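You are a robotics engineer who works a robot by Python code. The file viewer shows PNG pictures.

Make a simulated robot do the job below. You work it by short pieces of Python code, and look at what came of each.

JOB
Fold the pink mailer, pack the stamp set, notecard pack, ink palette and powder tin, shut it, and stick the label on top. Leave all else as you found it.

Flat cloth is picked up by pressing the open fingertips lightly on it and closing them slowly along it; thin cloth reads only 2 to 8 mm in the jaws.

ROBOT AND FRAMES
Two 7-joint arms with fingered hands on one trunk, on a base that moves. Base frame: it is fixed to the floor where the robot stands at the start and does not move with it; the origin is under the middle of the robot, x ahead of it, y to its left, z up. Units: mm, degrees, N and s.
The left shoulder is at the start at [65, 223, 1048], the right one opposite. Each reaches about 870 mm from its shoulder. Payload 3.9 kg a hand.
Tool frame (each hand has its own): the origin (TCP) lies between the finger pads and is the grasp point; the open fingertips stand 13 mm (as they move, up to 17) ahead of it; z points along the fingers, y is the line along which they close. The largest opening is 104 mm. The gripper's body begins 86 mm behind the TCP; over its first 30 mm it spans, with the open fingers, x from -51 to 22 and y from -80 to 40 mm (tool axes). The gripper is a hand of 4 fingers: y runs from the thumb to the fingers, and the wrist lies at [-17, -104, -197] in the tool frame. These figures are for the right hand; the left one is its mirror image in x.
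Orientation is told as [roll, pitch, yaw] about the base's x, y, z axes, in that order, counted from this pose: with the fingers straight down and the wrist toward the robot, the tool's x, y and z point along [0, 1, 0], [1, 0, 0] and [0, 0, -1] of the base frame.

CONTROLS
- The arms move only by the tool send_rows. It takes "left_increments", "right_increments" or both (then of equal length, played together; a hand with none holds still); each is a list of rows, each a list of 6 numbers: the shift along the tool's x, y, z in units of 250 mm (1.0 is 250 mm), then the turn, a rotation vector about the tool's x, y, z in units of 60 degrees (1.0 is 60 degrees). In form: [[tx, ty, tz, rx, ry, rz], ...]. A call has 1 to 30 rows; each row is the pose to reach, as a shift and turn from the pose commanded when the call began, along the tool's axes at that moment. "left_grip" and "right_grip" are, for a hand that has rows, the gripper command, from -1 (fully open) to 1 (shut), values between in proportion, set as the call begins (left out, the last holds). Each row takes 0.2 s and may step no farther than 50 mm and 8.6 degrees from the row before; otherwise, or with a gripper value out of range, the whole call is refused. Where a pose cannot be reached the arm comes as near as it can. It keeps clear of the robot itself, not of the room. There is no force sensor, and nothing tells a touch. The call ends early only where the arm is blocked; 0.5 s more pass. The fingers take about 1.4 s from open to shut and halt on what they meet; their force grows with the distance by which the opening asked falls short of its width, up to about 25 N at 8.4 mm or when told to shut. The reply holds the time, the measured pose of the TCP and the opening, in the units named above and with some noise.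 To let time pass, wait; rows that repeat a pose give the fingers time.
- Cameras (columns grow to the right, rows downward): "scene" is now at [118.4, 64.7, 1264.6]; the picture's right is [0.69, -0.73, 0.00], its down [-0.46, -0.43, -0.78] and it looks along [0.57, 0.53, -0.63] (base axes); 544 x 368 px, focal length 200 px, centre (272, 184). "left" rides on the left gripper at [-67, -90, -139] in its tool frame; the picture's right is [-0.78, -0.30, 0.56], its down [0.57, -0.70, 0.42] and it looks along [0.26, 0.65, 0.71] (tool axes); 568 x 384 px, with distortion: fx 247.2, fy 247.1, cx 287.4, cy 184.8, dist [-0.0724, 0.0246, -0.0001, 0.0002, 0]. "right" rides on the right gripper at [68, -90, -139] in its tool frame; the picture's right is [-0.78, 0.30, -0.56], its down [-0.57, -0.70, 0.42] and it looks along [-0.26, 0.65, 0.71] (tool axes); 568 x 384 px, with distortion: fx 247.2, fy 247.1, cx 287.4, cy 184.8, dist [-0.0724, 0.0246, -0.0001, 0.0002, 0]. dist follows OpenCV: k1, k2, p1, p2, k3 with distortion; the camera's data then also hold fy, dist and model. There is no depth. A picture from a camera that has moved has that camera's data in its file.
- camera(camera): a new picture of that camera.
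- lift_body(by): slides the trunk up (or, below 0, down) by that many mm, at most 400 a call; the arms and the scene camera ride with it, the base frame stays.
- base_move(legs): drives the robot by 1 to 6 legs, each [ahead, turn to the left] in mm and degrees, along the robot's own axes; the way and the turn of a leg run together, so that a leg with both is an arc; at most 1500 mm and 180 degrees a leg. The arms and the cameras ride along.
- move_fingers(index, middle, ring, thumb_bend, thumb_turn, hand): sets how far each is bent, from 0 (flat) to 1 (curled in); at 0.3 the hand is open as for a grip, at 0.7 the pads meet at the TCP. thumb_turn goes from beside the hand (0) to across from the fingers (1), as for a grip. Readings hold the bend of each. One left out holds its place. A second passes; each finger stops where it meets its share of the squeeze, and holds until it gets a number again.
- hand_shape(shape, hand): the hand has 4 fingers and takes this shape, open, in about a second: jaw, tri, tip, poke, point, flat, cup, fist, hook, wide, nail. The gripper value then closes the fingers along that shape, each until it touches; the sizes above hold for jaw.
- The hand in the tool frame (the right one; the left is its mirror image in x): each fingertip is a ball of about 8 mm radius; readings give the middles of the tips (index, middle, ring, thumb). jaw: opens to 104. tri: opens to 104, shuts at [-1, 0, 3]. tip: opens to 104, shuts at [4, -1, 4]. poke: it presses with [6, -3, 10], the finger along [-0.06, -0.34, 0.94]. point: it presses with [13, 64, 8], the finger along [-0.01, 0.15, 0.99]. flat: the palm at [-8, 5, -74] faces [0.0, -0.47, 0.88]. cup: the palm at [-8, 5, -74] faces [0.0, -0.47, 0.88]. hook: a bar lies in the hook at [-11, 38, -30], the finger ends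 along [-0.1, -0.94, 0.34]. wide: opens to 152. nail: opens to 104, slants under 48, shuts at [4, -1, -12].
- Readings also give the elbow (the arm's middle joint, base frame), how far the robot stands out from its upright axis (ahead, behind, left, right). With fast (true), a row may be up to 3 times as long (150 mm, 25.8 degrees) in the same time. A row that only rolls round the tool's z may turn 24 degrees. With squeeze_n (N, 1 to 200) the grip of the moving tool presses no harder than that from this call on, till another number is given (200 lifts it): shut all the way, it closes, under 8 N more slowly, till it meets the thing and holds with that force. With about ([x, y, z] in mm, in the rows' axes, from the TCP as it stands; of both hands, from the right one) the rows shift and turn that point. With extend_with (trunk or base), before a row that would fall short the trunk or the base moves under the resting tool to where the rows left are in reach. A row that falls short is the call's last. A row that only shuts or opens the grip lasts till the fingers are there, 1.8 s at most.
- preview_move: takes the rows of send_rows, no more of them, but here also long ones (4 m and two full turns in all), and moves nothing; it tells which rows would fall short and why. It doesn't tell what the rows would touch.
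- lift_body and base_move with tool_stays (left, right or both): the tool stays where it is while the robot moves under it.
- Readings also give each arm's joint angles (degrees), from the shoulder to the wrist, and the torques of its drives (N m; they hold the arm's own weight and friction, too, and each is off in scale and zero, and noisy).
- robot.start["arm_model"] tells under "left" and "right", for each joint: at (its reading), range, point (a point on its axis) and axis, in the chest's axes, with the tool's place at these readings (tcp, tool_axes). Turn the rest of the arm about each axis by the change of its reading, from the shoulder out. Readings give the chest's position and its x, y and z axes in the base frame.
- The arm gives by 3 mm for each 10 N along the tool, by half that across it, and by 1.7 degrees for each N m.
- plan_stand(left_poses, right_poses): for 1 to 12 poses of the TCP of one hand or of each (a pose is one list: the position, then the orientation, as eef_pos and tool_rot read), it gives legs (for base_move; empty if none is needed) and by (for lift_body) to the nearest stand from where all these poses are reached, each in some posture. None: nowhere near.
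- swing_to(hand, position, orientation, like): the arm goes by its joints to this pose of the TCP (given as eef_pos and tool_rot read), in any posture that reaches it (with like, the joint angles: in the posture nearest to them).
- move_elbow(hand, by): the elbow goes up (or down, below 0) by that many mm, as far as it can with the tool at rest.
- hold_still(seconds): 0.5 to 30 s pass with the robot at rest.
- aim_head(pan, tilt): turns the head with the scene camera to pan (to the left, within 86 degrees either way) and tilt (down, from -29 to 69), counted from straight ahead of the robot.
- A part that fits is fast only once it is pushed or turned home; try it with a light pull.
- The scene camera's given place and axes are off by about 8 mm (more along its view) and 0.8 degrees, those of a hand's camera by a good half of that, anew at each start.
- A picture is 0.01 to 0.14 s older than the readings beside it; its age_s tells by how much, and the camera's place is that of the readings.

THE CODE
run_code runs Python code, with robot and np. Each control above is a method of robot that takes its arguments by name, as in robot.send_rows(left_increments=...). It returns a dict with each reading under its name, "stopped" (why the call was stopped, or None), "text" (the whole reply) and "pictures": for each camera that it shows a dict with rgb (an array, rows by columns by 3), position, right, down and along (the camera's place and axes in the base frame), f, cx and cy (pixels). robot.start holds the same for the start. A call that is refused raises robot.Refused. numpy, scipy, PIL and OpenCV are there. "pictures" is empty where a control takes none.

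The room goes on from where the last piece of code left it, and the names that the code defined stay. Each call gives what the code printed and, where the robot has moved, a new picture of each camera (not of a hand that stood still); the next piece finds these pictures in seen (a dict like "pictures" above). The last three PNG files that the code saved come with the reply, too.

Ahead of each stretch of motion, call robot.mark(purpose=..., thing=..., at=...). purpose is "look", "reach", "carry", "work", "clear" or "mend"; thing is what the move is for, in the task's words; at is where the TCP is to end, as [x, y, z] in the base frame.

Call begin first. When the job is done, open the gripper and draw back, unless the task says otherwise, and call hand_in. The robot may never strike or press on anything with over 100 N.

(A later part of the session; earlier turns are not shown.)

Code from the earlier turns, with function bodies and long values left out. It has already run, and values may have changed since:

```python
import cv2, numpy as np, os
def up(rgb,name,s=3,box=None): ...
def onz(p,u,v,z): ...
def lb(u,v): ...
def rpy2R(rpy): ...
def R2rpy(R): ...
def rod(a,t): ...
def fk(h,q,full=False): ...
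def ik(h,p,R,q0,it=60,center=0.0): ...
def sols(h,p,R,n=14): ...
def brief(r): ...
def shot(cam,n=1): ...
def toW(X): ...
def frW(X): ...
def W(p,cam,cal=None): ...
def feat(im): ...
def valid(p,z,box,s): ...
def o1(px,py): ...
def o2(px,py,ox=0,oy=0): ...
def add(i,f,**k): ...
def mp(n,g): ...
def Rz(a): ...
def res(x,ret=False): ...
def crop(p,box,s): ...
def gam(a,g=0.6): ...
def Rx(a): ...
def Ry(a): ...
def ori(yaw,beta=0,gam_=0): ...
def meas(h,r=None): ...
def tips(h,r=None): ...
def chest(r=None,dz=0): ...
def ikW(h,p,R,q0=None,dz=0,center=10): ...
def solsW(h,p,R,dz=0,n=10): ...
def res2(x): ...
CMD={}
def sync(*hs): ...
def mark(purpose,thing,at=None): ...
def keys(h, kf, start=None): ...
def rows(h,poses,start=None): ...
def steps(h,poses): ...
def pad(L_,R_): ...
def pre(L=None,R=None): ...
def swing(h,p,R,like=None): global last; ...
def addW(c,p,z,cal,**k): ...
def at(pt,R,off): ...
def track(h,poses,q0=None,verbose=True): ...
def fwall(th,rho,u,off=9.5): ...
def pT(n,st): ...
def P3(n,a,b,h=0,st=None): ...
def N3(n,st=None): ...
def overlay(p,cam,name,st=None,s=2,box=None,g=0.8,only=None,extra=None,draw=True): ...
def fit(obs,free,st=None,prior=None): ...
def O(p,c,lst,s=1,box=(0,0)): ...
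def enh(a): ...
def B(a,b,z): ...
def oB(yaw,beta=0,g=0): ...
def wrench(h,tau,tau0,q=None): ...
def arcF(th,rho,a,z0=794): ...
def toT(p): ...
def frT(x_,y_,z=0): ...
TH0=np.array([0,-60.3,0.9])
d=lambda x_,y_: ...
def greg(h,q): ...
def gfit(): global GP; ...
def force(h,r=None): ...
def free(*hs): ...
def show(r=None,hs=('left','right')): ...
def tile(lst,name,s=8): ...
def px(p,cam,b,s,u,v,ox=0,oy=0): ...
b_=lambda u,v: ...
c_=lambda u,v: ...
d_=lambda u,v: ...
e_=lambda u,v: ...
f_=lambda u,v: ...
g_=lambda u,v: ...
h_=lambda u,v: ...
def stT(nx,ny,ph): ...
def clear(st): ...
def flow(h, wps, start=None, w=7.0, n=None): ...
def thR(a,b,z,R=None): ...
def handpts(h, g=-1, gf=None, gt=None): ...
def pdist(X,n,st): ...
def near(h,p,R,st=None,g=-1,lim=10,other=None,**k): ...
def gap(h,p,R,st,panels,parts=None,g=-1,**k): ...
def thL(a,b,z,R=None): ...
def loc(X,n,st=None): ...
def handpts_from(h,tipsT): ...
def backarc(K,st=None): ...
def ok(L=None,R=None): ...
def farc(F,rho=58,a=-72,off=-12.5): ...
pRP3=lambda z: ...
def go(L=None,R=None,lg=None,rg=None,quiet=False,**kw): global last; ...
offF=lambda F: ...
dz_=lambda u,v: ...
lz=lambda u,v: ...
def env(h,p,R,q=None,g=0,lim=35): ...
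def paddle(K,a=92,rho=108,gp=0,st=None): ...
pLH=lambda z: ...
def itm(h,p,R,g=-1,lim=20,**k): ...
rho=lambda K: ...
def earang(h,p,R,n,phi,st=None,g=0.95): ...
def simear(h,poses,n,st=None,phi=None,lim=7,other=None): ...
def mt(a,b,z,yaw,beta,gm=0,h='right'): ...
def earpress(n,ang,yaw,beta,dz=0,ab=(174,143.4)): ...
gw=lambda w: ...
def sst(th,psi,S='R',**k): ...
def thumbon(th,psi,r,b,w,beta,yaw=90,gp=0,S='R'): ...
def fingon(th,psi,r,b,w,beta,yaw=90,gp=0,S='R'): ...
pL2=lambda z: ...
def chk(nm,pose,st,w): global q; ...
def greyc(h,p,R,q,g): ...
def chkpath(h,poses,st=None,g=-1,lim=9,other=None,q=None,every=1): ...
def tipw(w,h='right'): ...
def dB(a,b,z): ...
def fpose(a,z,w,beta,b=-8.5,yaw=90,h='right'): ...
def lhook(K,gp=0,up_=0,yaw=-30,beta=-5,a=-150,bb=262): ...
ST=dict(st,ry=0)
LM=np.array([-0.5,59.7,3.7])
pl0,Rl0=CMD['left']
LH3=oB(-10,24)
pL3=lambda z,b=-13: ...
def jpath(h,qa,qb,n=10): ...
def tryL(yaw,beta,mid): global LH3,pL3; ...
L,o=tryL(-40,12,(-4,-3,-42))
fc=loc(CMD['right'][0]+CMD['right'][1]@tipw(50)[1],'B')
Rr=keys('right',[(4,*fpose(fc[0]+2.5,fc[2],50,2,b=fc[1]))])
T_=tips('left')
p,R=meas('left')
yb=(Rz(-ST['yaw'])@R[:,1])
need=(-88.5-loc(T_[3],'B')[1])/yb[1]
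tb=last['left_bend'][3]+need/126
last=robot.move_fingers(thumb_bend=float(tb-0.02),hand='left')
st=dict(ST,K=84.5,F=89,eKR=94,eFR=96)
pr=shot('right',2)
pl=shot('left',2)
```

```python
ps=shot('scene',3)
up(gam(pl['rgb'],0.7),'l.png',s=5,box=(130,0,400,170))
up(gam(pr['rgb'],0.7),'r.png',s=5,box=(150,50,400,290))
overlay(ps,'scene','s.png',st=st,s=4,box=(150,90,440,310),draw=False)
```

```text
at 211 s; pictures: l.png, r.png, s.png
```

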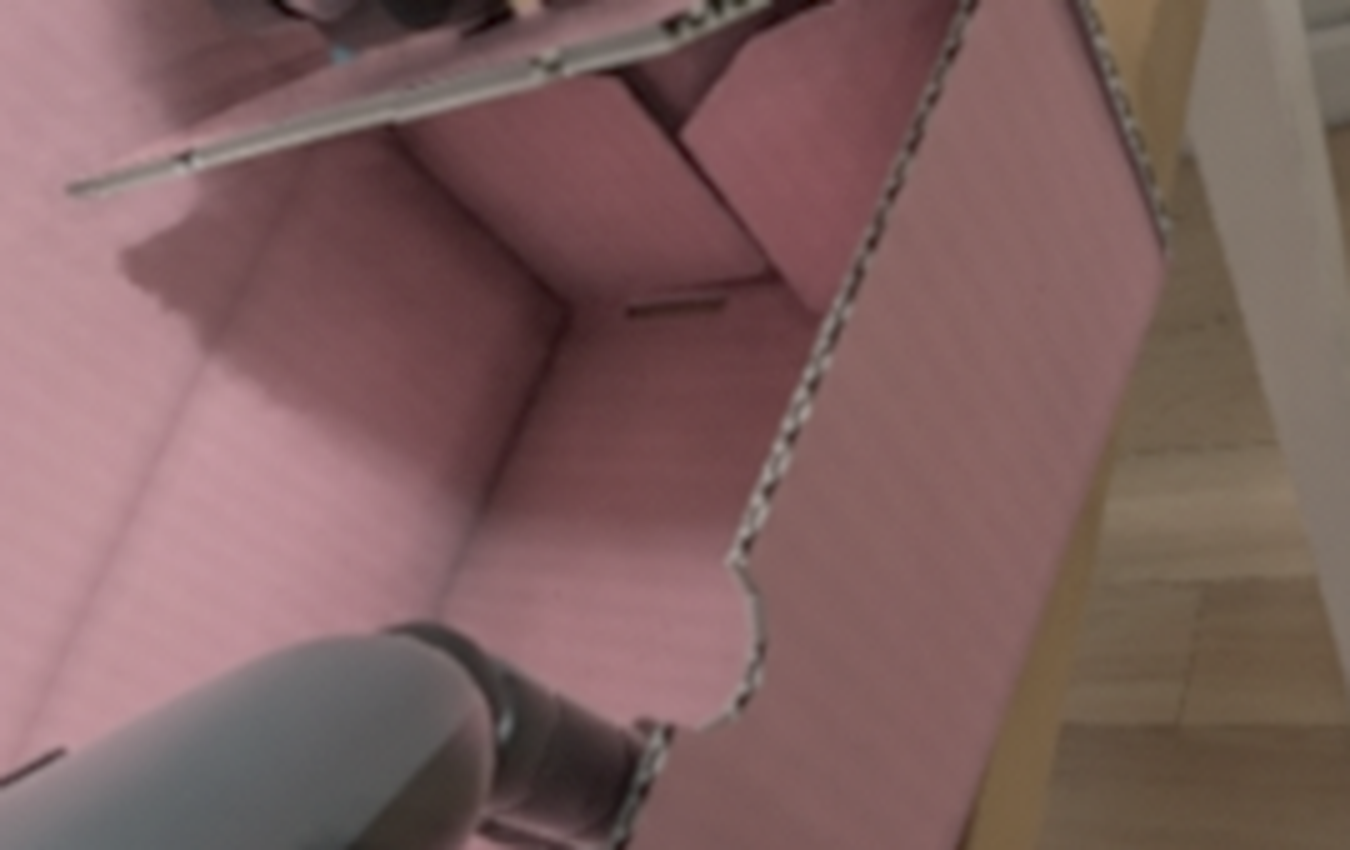

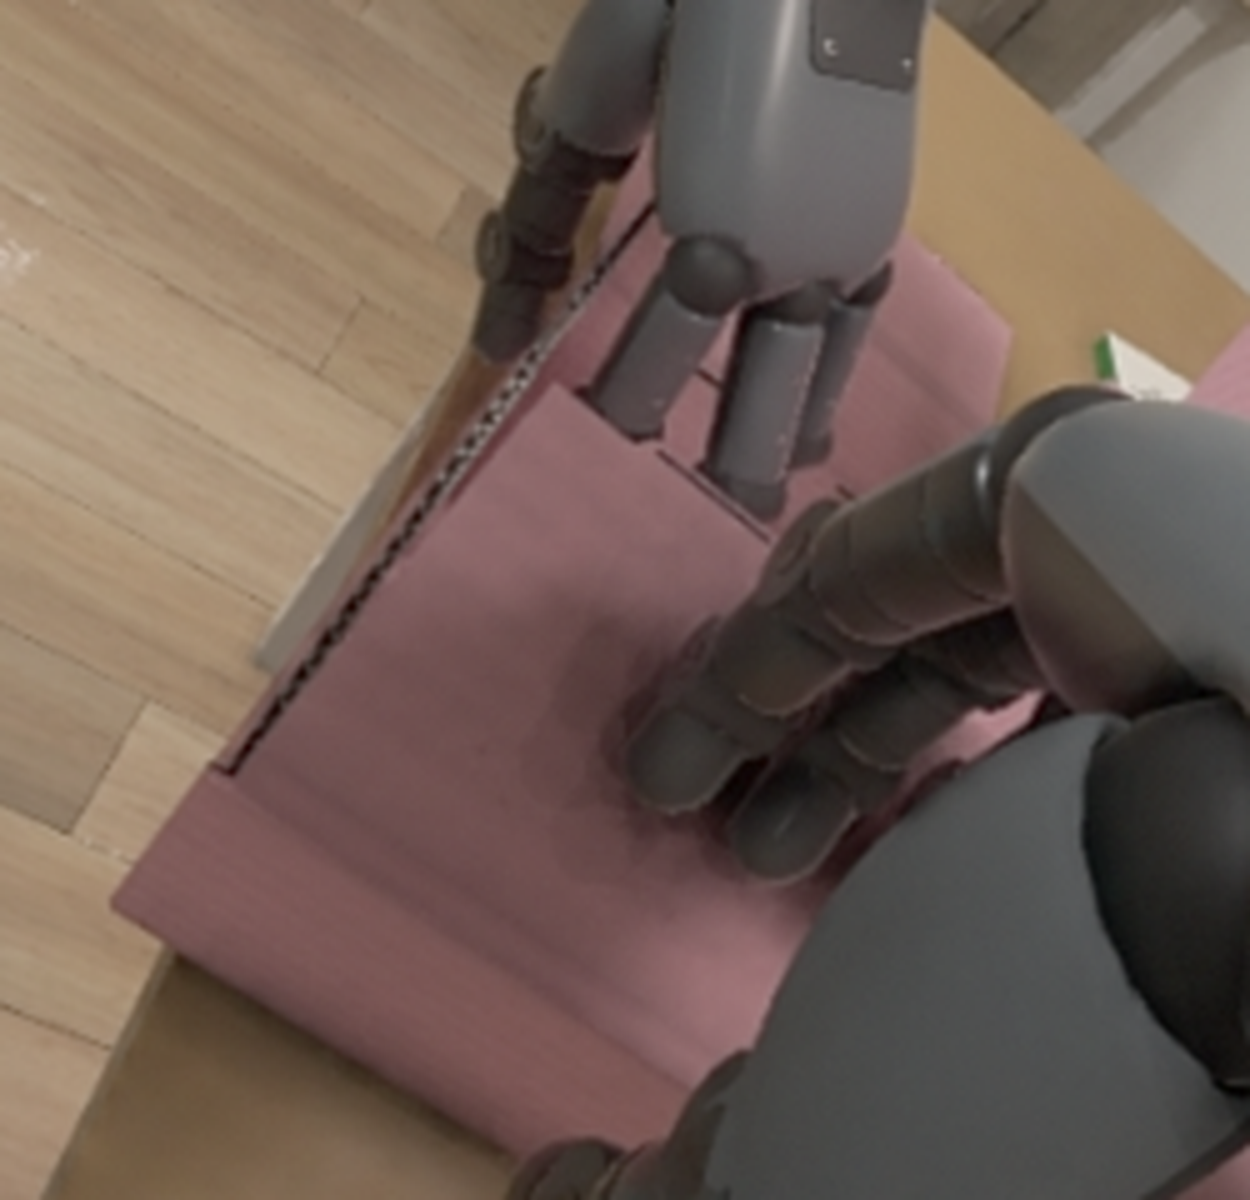

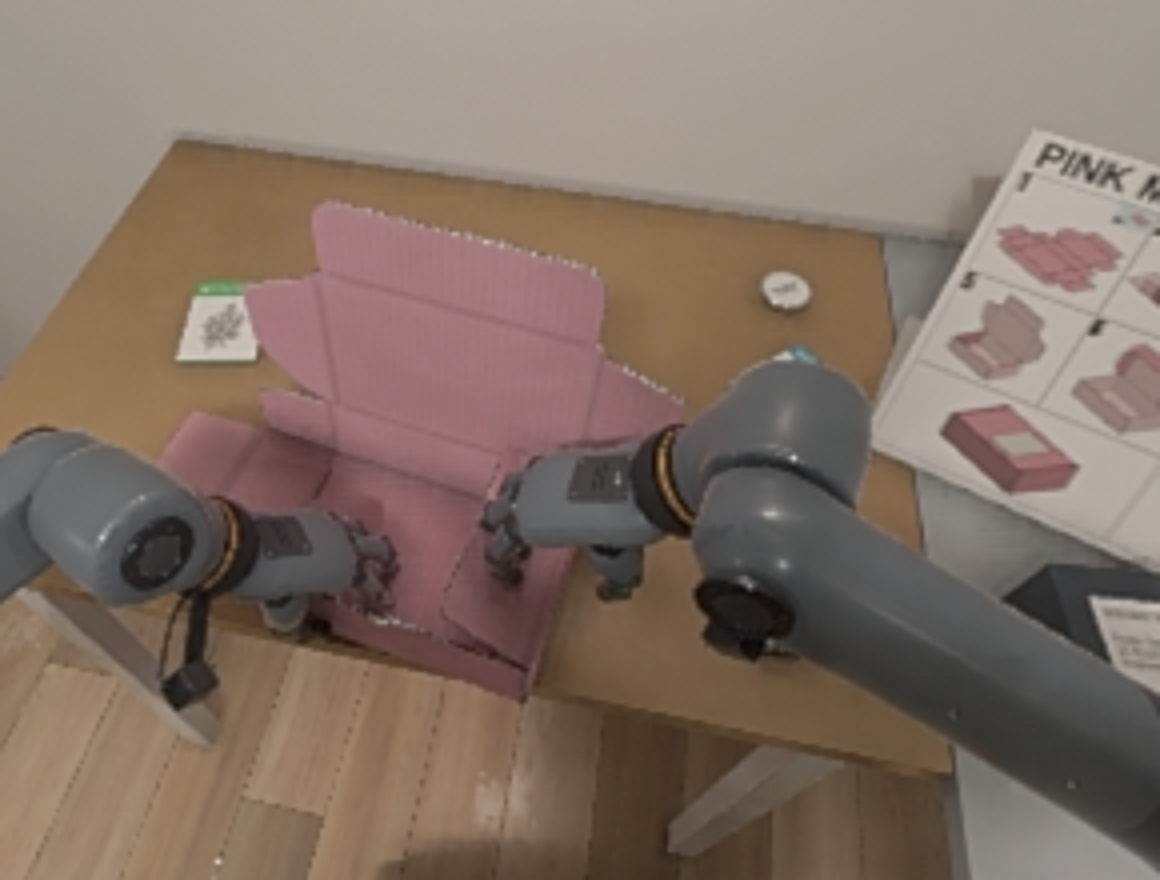

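```python
obs=O(pl,'left',[('B',(115,42),(677,308)),('oR',(120,-80.5,-3),(1168,252)),('F',(11,-151.3,-1.5),(738,562)),('F',(-11,-151.3,-1.5),(660,730)),('iR',(272.5,73.3,-1.5),(68,190)),('eFR',(193,-135),(683,138)),('eKR',(193,82),(775,272))],s=5,box=(130,0))
obs+=O(pr,'right',[('oR',(120,-80.5,-3),(110,905)),('oR',(194,-80.5,-3),(212,767)),('iR',(272.5,-73.3,-3),(556,381)),('iL',(-272.5,73.3),(1012,330))],s=5,box=(150,50))
obs+=O(ps,'scene',[('T',(-100,369),(320,206)),('T',(100,369),(600,275)),('iL',(-272.5,73.3),(193,412)),('D',(109.5,306),(601,346)),('dL',(-174,278),(245,287)),('oR',(120,-80.5,-3),(524,701))],s=4,box=(150,90))
st=fit(obs,['u','v','yaw','K','F','oR','sR','iR','eKR','eFR'],st=dict(ST,K=84.5,F=92,eKR=92,eFR=96,D=0,dL=9),prior={'sR':(33,3)})
print(loc(tips('right'),'iR',st),loc(tips('right'),'B',st),loc(tips('left'),'B',st))
```

```text
{'u': (-41.2, 0.5), 'v': (-62.6, 0.6), 'yaw': (-21.1, 0.2), 'K': (84.6, 0.5), 'F': (92.1, 0.8), 'oR': (91.5, 0.7), 'sR': (32.0, 3.1), 'iR': (28.0, 3.4), 'eKR': (90.8, 1.0), 'eFR': (95.9, 1.4)} res [-1.5, 0.0, 1.0, 0.2, -1.9, 2.0, 0.6, 0.2, -5.3, 1.1, -2.6, -0.5, -0.0, -0.0, -2.3, 1.4, -2.3, 0.7, -0.4, -0.3, -0.9, 1.0, -0.4, -0.6, 1.0, 0.4, 0.7, -0.8, 1.0, 0.6, -0.4, -0.4, 0.5, 0.6, -0.3]
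[[232.9 -28.  -10. ]
 [234.4  -6.3  -9.9]
 [235.8  14.  -12.5]
 [176.6 -17.3 -43.6]] [[ 90.2 -28.  101. ]
 [ 88.9  -6.3 101.6]
 [ 88.9  14.  104.6]
 [155.8 -17.3 103.7]] [[-12.1 -48.9   7.2]
 [-22.  -25.1   7.6]
 [-47.9 -18.1  11.1]
 [-45.7 -87.6  21.9]]
at 211 s; pictures: none, as the robot has not moved
```

```python
ST=st
last=robot.move_fingers(thumb_bend=0.66,hand='left'); show(hs=('left',)); print(last['left_bend'],last['left_fingertips'],loc(tips('left'),'B'))
for th,psi in [(90,65),(90,80),(90,95),(90,110),(90,125),(90,140),(90,160),(90,180)]: print(th,psi,loc(P3('iR',201+34,0,-10,sst(th,psi)),'B'))
fc=loc(CMD['right'][0]+CMD['right'][1]@tipw(50)[1],'B'); print(fc)
bR=fc[1]
mark('work','fold the right inner wall down',fpose(82,60,50,2,b=bR)[0])
Rr=[fpose(a,z,50,2,b=bR) for a,z in [(88,96),(85,91),(82.5,86),(81,81)]]
if ok(R=Rr):
    go(R=Rr); print(loc(tips('right'),'B'))
    st=sst(90,92,F=88)
    pr=shot('right',2); pl=shot('left',2)
    overlay(pl,'left','l.png',st=st,s=4,box=(130,0,400,170),g=.7); overlay(pr,'right','r.png',st=st,s=2)
```

```text
t 212.4 stopped: None
  left [-123.9 -121.7  824.8] err [3.1 0.2 5.8] [ 0.9 -1.6  0.6] w 68.1 q [1, 53, -29, 115, -124, 61, 155] F [  0.   -1.8 -12.1]
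[0.3, 0.25, 0.3, 0.66, 0.97] [[-11.6, 58.9, 3.5], [12.0, 68.5, 0.5], [35.6, 59.5, -0.5], [-6.8, -23.9, 6.4]] [[ -10.8  -47.6    7.9]
 [ -22.8  -25.     9.2]
 [ -46.6  -16.9   11.8]
 [ -66.  -108.3   19.7]]
90 65 [ 89.   -0.  100.5]
90 80 [83.5  0.  92.1]
90 95 [80.2 -0.  82.7]
90 110 [79.4 -0.  72.9]
90 125 [81.1  0.  63.2]
90 140 [85.1  0.  54.3]
90 160 [93.5 -0.  44.7]
90 180 [104.5  -0.   38.5]
[ 91.2 -16.3 100. ]
steps {'right': (np.float64(5.8), np.float64(0.4))} 4
every row is in reach
right fingertips at the last pose, as now bent (base frame): [[793.0, 344.0, 884.0], [791.0, 365.0, 884.0], [790.0, 386.0, 888.0], [859.0, 358.0, 887.0]]
t 213.7 stopped: None
  right [  57.3 -119.5  890.6] err [-1.1 -0.1  1.6] [ 0.   0.1 -0.2] w 50.6 q [8, 43, -44, 135, 41, -69, -7] F [-1.8 -0.6 -4. ]
[[ 78.9 -27.5  82.7]
 [ 79.7  -6.1  83. ]
 [ 79.8  14.2  85.9]
 [146.5 -17.7  85.2]]
at 214 s; pictures: scene, right, left, l.png, r.png
```

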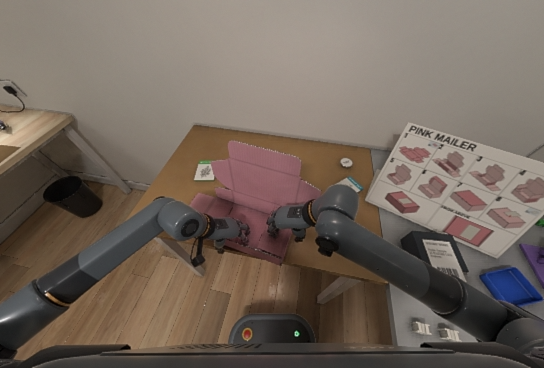

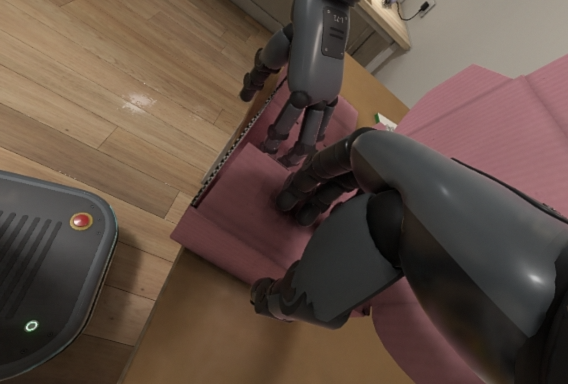

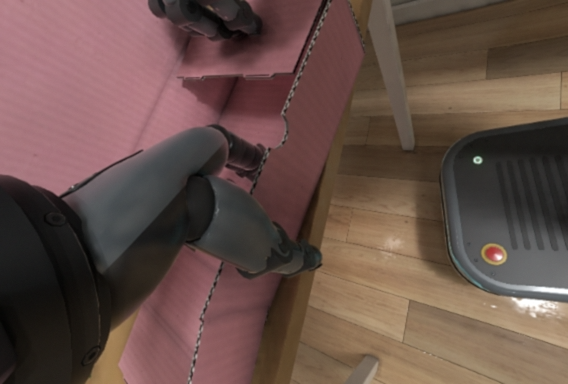

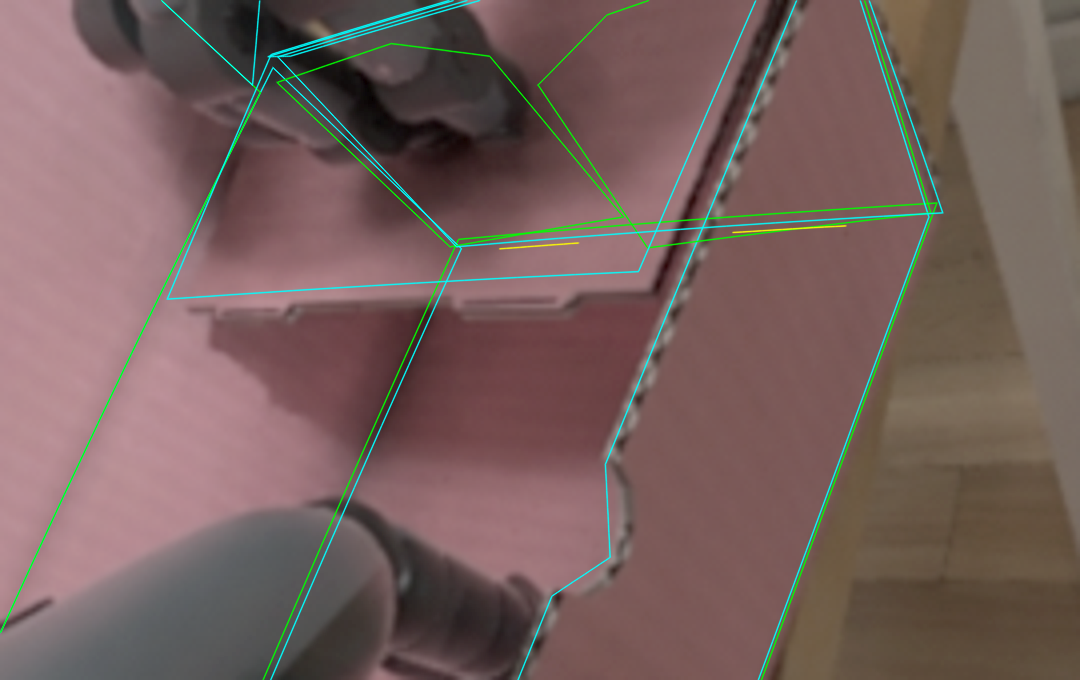

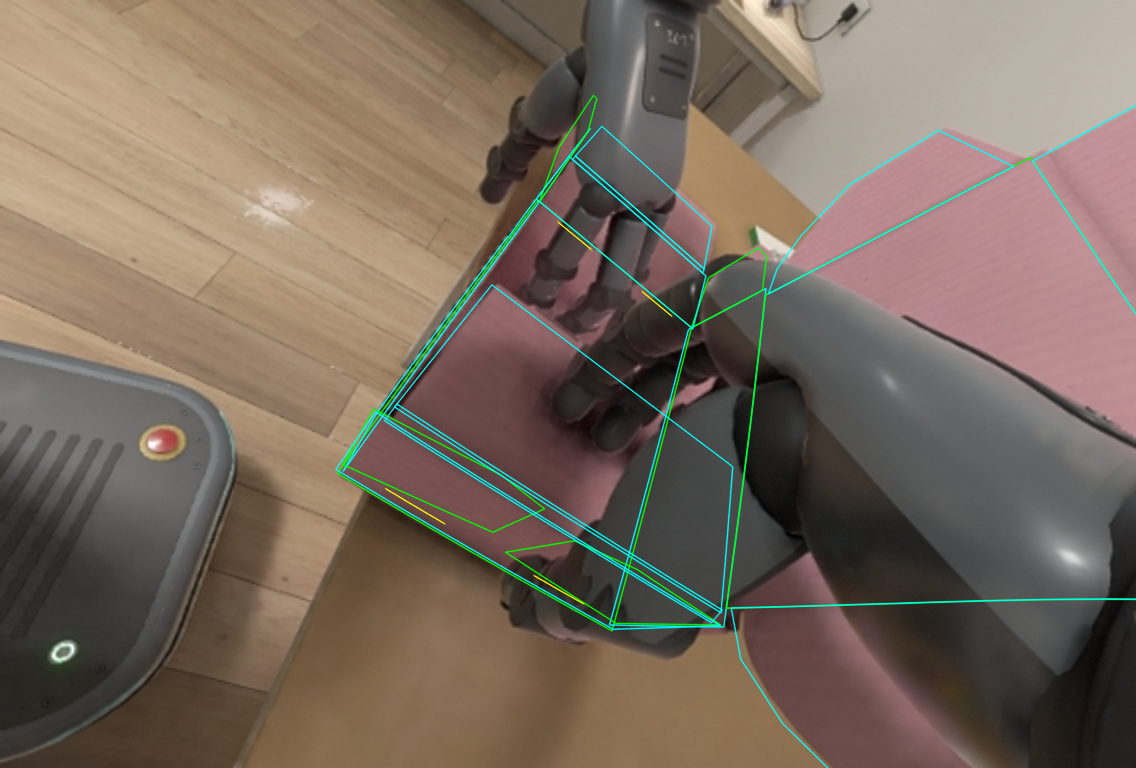

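```python
ST.update(F=88,oR=90)
def rstep(lst,w,be=2):
    go(R=[fpose(a,z,w_,be,b=bR) for a,z,w_ in lst],rg=gw(w)); print(loc(tips('right'),'B')[[0,1,3]].tolist(),force('left'))
    return force('right')
f=rstep([(79.5,75,50),(79,68,46),(78.5,60,36)],35)
if abs(f[2])<16: f=rstep([(78,53,34),(80,45,32)],31.5)
st=sst(90,140)
pr=shot('right',2); pl=shot('left',2)
overlay(pl,'left','l.png',st=st,s=4,box=(130,0,400,170),g=.7); overlay(pr,'right','r.png',st=st,s=2)
```

```text
t 214.9 stopped: None
  right [  50.9 -116.3  868.5] err [ 1.5 -0.   0.7] [ 0.2 -0.2 -0.1] w 32.4 q [8, 41, -47, 131, 39, -67, -8] F [-5.5  1.4 -5.4]
[[85.5, -25.8, 61.0], [83.7, -5.4, 63.5], [126.7, -16.3, 63.9]] [  0.4  -3.3 -10.3]
t 215.8 stopped: None
  right [  48.5 -114.9  855.5] err [-0.4  1.3  2.8] [ 0.2 -0.2 -0. ] w 32.7 q [8, 41, -48, 129, 38, -65, -9] F [-2.6 -0.9 -5.3]
[[80.6, -25.7, 47.9], [78.8, -5.0, 48.8], [128.1, -15.9, 49.9]] [ -0.2  -2.3 -10.8]
at 216 s; pictures: scene, right, l.png, r.png
```

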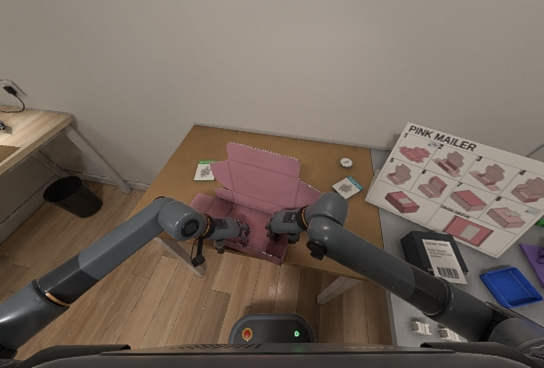

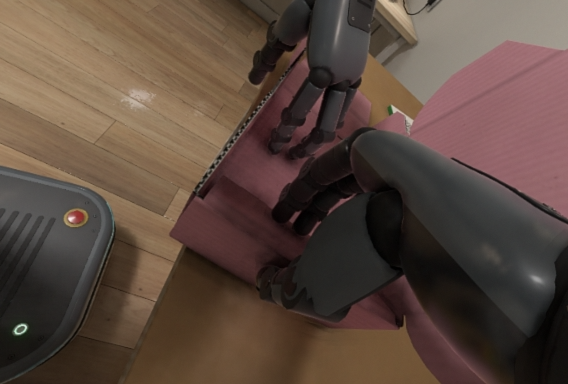

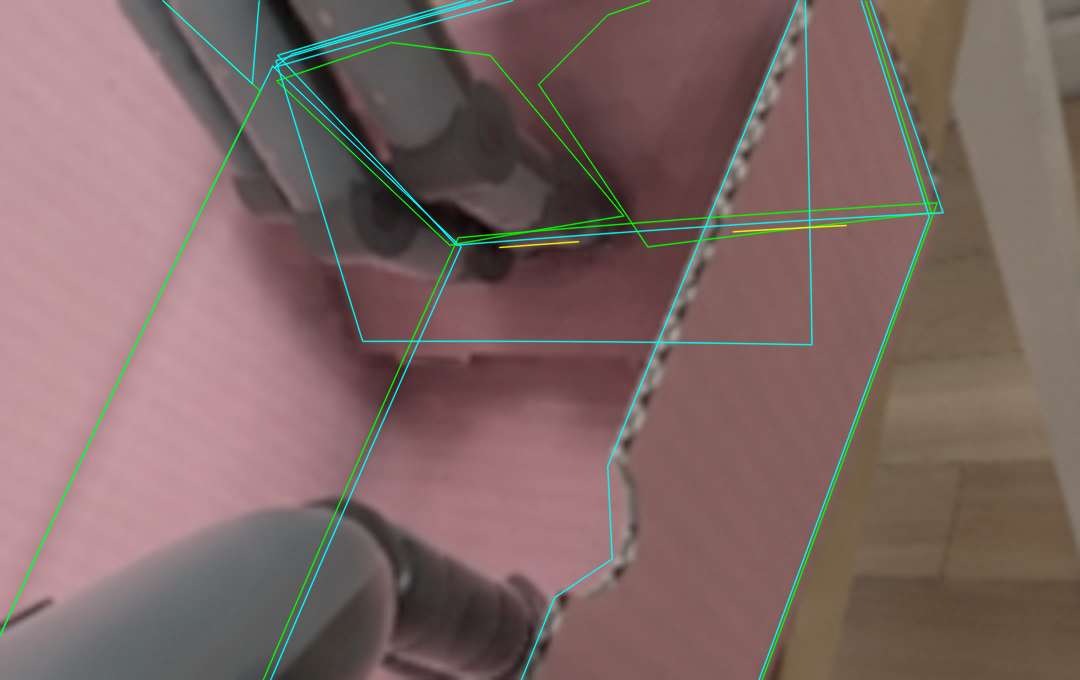

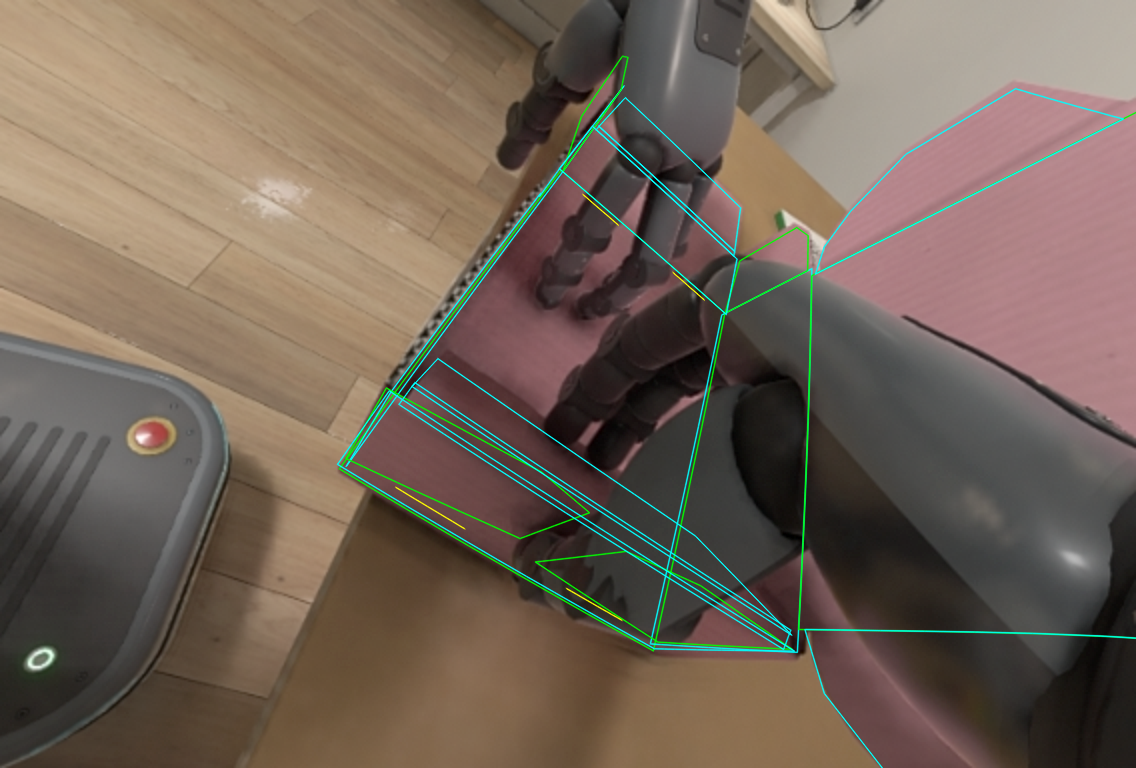

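```python
f=rstep([(83,40,28.5),(88,35,23.5)],23.5)
if np.linalg.norm(f)<18: f=rstep([(92,32,19.5),(97,30,14.5)],14.5)
st=sst(90,168)
pr=shot('right',2); pl=shot('left',2)
overlay(pl,'left','l.png',st=st,s=6,box=(170,0,370,120),g=.6); overlay(pr,'right','r.png',st=st,s=2)
print(last['text'][:300])
```

```text
t 216.9 stopped: None
  right [  55.3 -116.7  844.5] err [2.9 0.9 1.9] [ 0.2 -0.2 -0. ] w 23.5 q [7, 41, -48, 128, 37, -64, -10] F [-6.5  0.7 -6.5]
[[94.7, -23.7, 37.8], [92.5, -5.0, 38.9], [127.7, -15.7, 40.6]] [  0.2  -3.2 -10.2]
t 217.8 stopped: None
  right [  53.8 -117.8  843.7] err [-2.7  1.7  6.3] [0.4 0.  0.1] w 21.3 q [6, 42, -48, 128, 37, -63, -10] F [ -4.5   0.6 -18. ]
[[93.7, -25.3, 37.1], [91.9, -5.7, 38.5], [125.0, -16.7, 38.9]] [-0.4 -3.3 -9.4]
t: 217.8
left_eef_pos: [658.8, 277.2, 823.7]
left_tool_rot: [0.2, 10.3, 54.5]
left_gripper_width: 67.7
left_shape: fingers
left_bend: [0.3, 0.24, 0.3, 0.66, 0.97]
left_fingertips: [[-11.6, 58.9, 3.5], [10.9, 70.1, 0.3], [35.6, 59.5, -0.5], [-6.2, -23.3, 6.1]]
left_joint angles: [1.5, 53.1, -29.2, 11
at 218 s; pictures: scene, right, l.png, r.png
```

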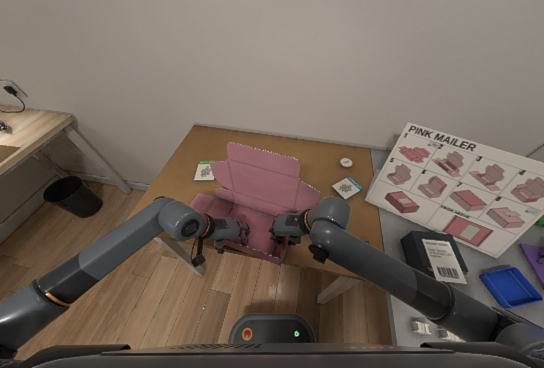

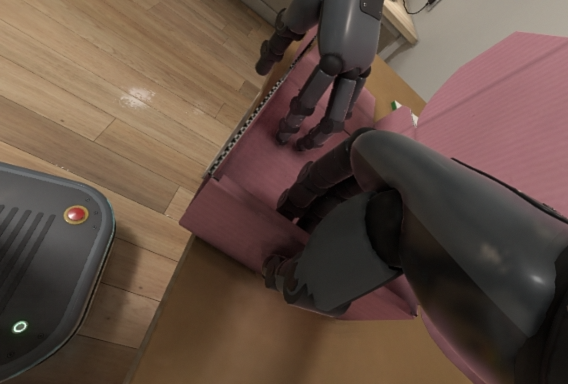

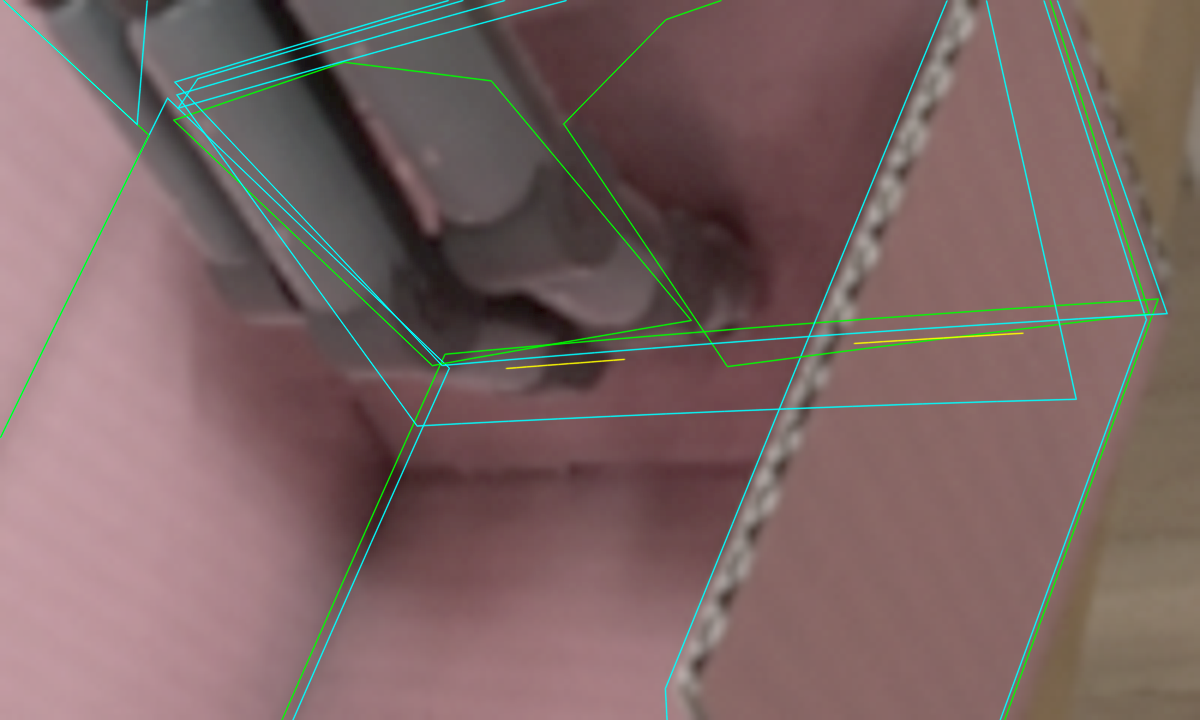

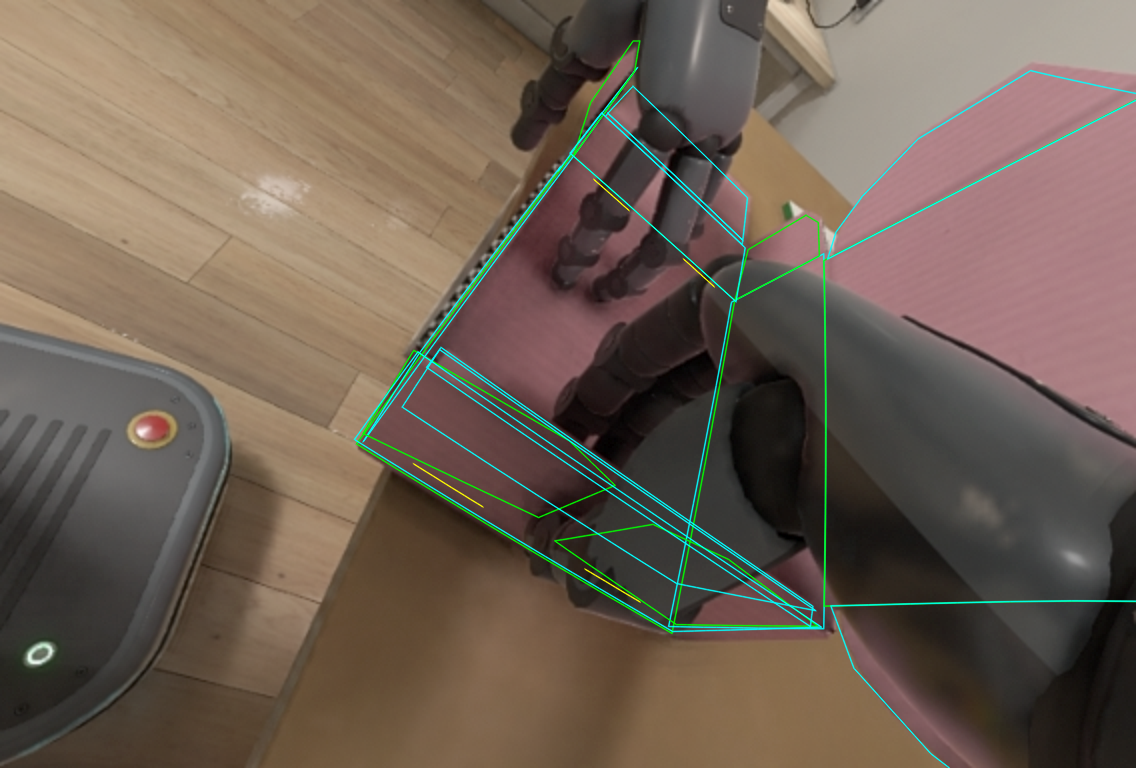

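```python
pl=shot('left',8); q_=W(pl,'left')
up(gam(pl['rgb'],0.5),'l.png',s=12,box=(210,40,310,110))
for uv in [(400,472),(570,470),(750,465)]:
    u_,v_=170+(uv[0]+.5)/6-.5,(uv[1]+.5)/6-.5
    print([loc(onz(q_,u_,v_,z),'B').tolist() for z in (803,807,811)])
obs=O(pl,'left',[('oR',(120,-80.5,-3),(1168,303))],s=6,box=(170,0))
print(loc(onz(q_,170+1168/6,303/6,800),'B'))
pr=shot('right',4); up(gam(pr['rgb'],0.6),'r.png',s=10,box=(170,140,290,260))
```

```text
[[90.7, 76.2, 0.0], [87.7, 70.6, 4.0], [84.7, 64.9, 8.0]]
[[90.2, 27.7, 0.0], [87.2, 23.1, 4.0], [84.2, 18.5, 8.0]]
[[90.6, -14.5, 0.0], [87.6, -18.1, 4.0], [84.6, -21.8, 8.0]]
[121.3 -79.9  -3. ]
at 218 s; pictures: l.png, r.png
```

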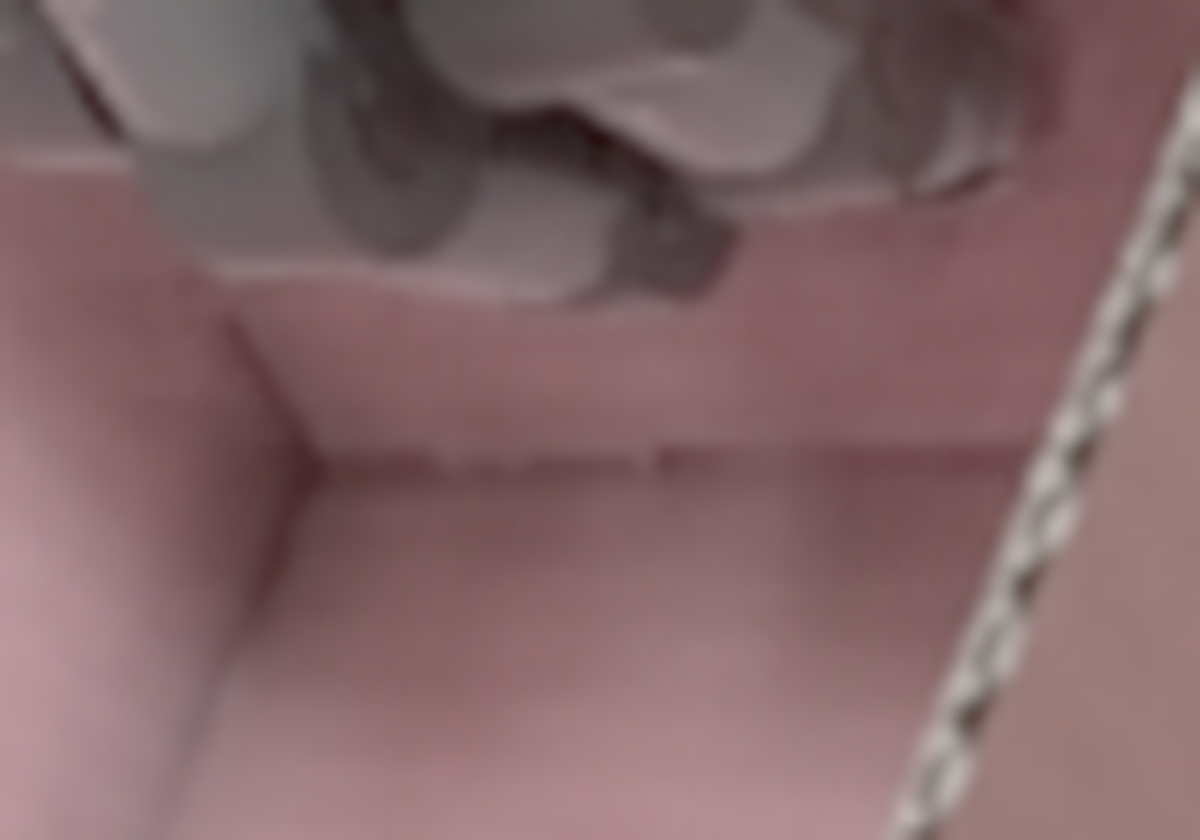

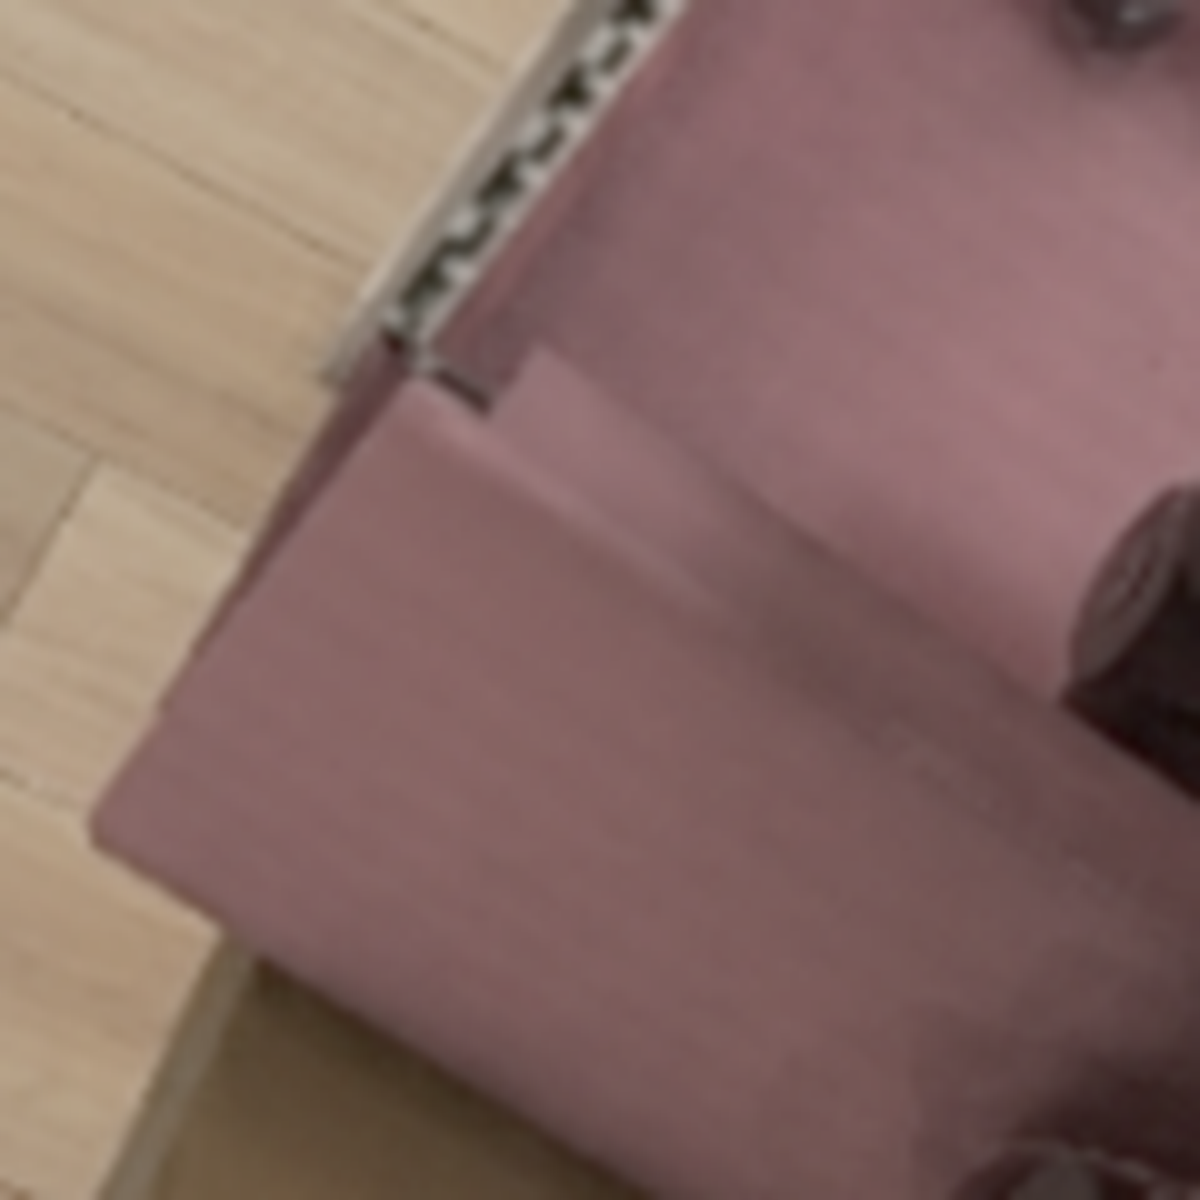

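```python
def tpose(a,z,beta,b=None,yaw=90):
    return B(a,bR if b is None else b,803+z),oB(yaw,beta)
print(loc(CMD['right'][0],'B'),loc(meas('right')[0],'B'))
Rr=[tpose(111,38.5,0),tpose(111,41.5,-2),tpose(112,42.5,-4)]
go(R=Rr[:2],quiet=True); go(R=Rr[2:]*2,rg=1.0); print(loc(tips('right'),'B').tolist(),force('left'))
pl=shot('left',3); pr=shot('right',2)
st=sst(90,178)
overlay(pl,'left','l.png',st=st,s=6,box=(170,0,370,120),g=.6); overlay(pr,'right','r.png',st=st,s=2)
print([k for k in last if k not in robot.start])
```

```text
[111.6 -17.8  34.4] [108.5 -17.2  40.7]
t 219.4 stopped: None
  right [  58.2 -118.8  845.2] err [ 0.8 -0.6 -0.3] [-0.1 -0.2 -0.2] w 18.2 q [3, 44, -46, 130, 41, -56, -14] F [-1.8  2.4 -0.3]
[[97.9, -24.6, 40.1], [98.3, -5.5, 40.1], [98.1, 15.0, 43.2], [127.3, -15.4, 38.9]] [ -0.5  -2.4 -10.4]
["right joints allow a turn about the tool's z of"]
at 220 s; pictures: scene, right, l.png, r.png
```

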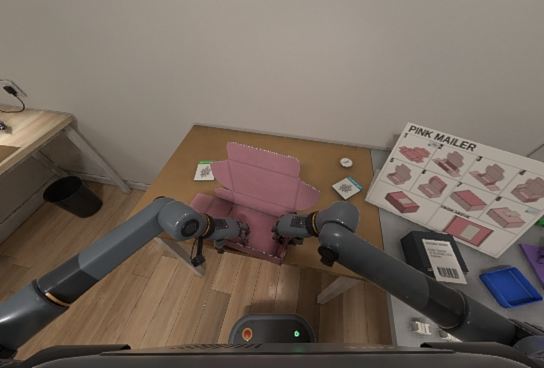

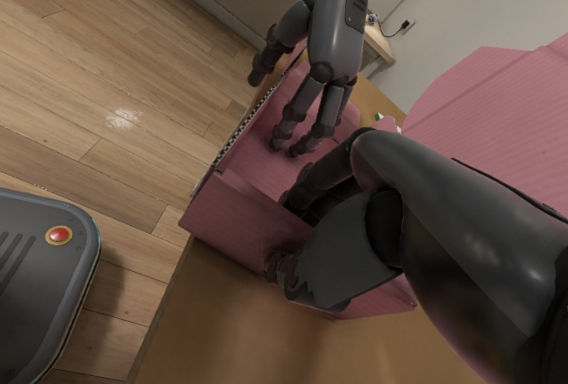

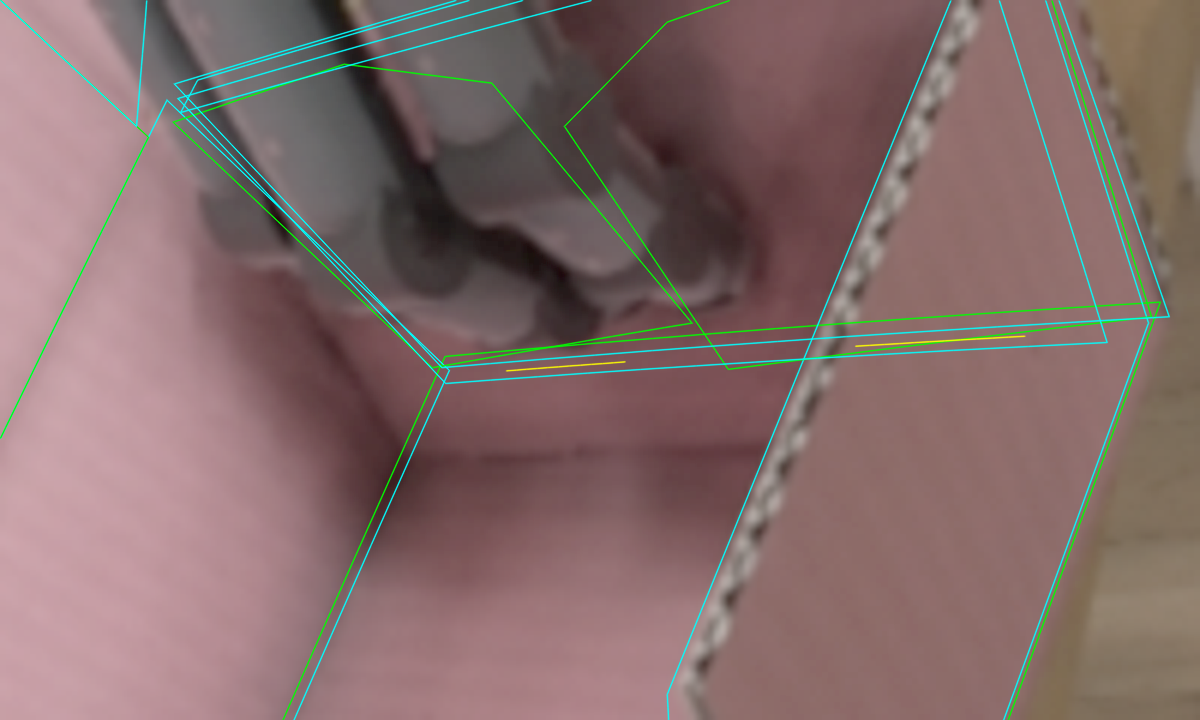

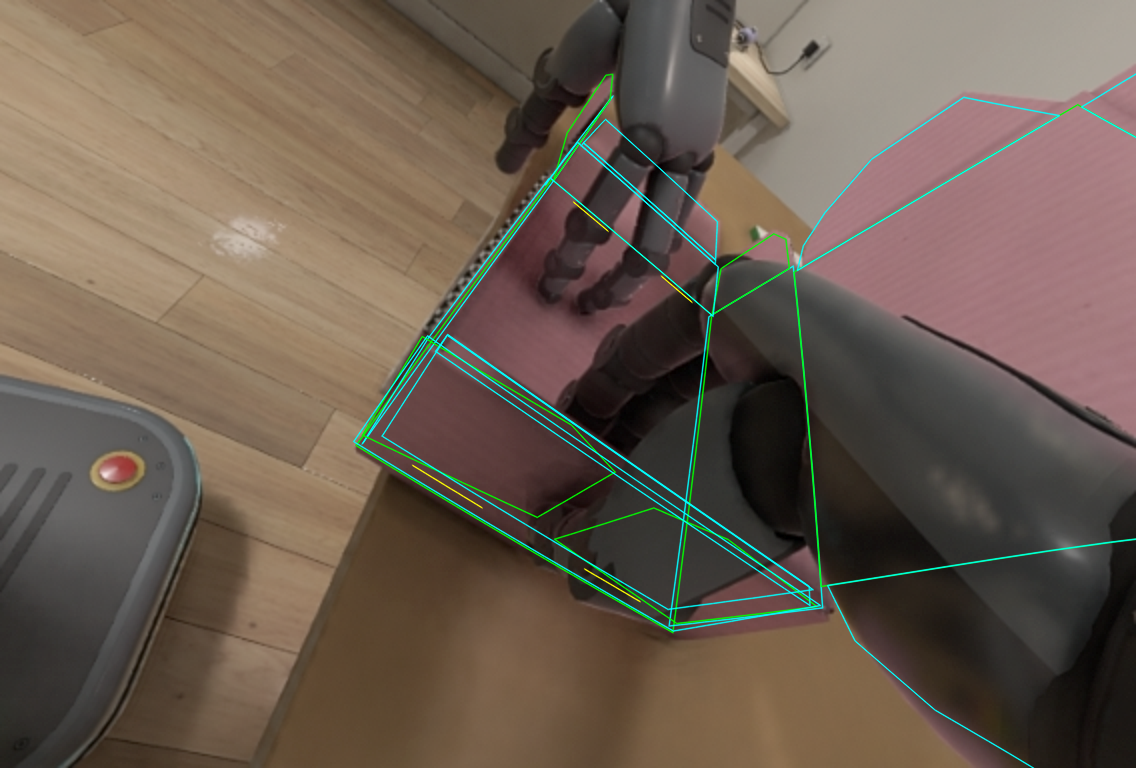

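```python
Rr=[tpose(112,42.5,-8),tpose(112.5,42.5,-12),tpose(113,42.5,-16)]
go(R=Rr); print(loc(tips('right'),'B').tolist(),force('left'))
pl=shot('left',3); pr=shot('right',2)
overlay(pl,'left','l.png',st=st,s=6,box=(170,0,370,120),g=.6); overlay(pr,'right','r.png',st=st,s=2)
print([k for k in last if k not in robot.start])
```

```text
t 222.1 stopped: None
  right [  60.4 -117.8  844.5] err [ 2.1  0.8 -1. ] [-0.1 -0.4  0.1] w 12.1 q [-3, 48, -42, 129, 51, -41, -25] F [-4.  -1.   0.8]
[[104.8, -23.2, 42.5], [103.7, -4.4, 42.9], [103.1, 16.2, 45.5], [123.8, -13.8, 38.2]] [  0.   -3.8 -10. ]
["right joints allow a turn about the tool's z of"]
at 222 s; pictures: scene, right, l.png, r.png
```

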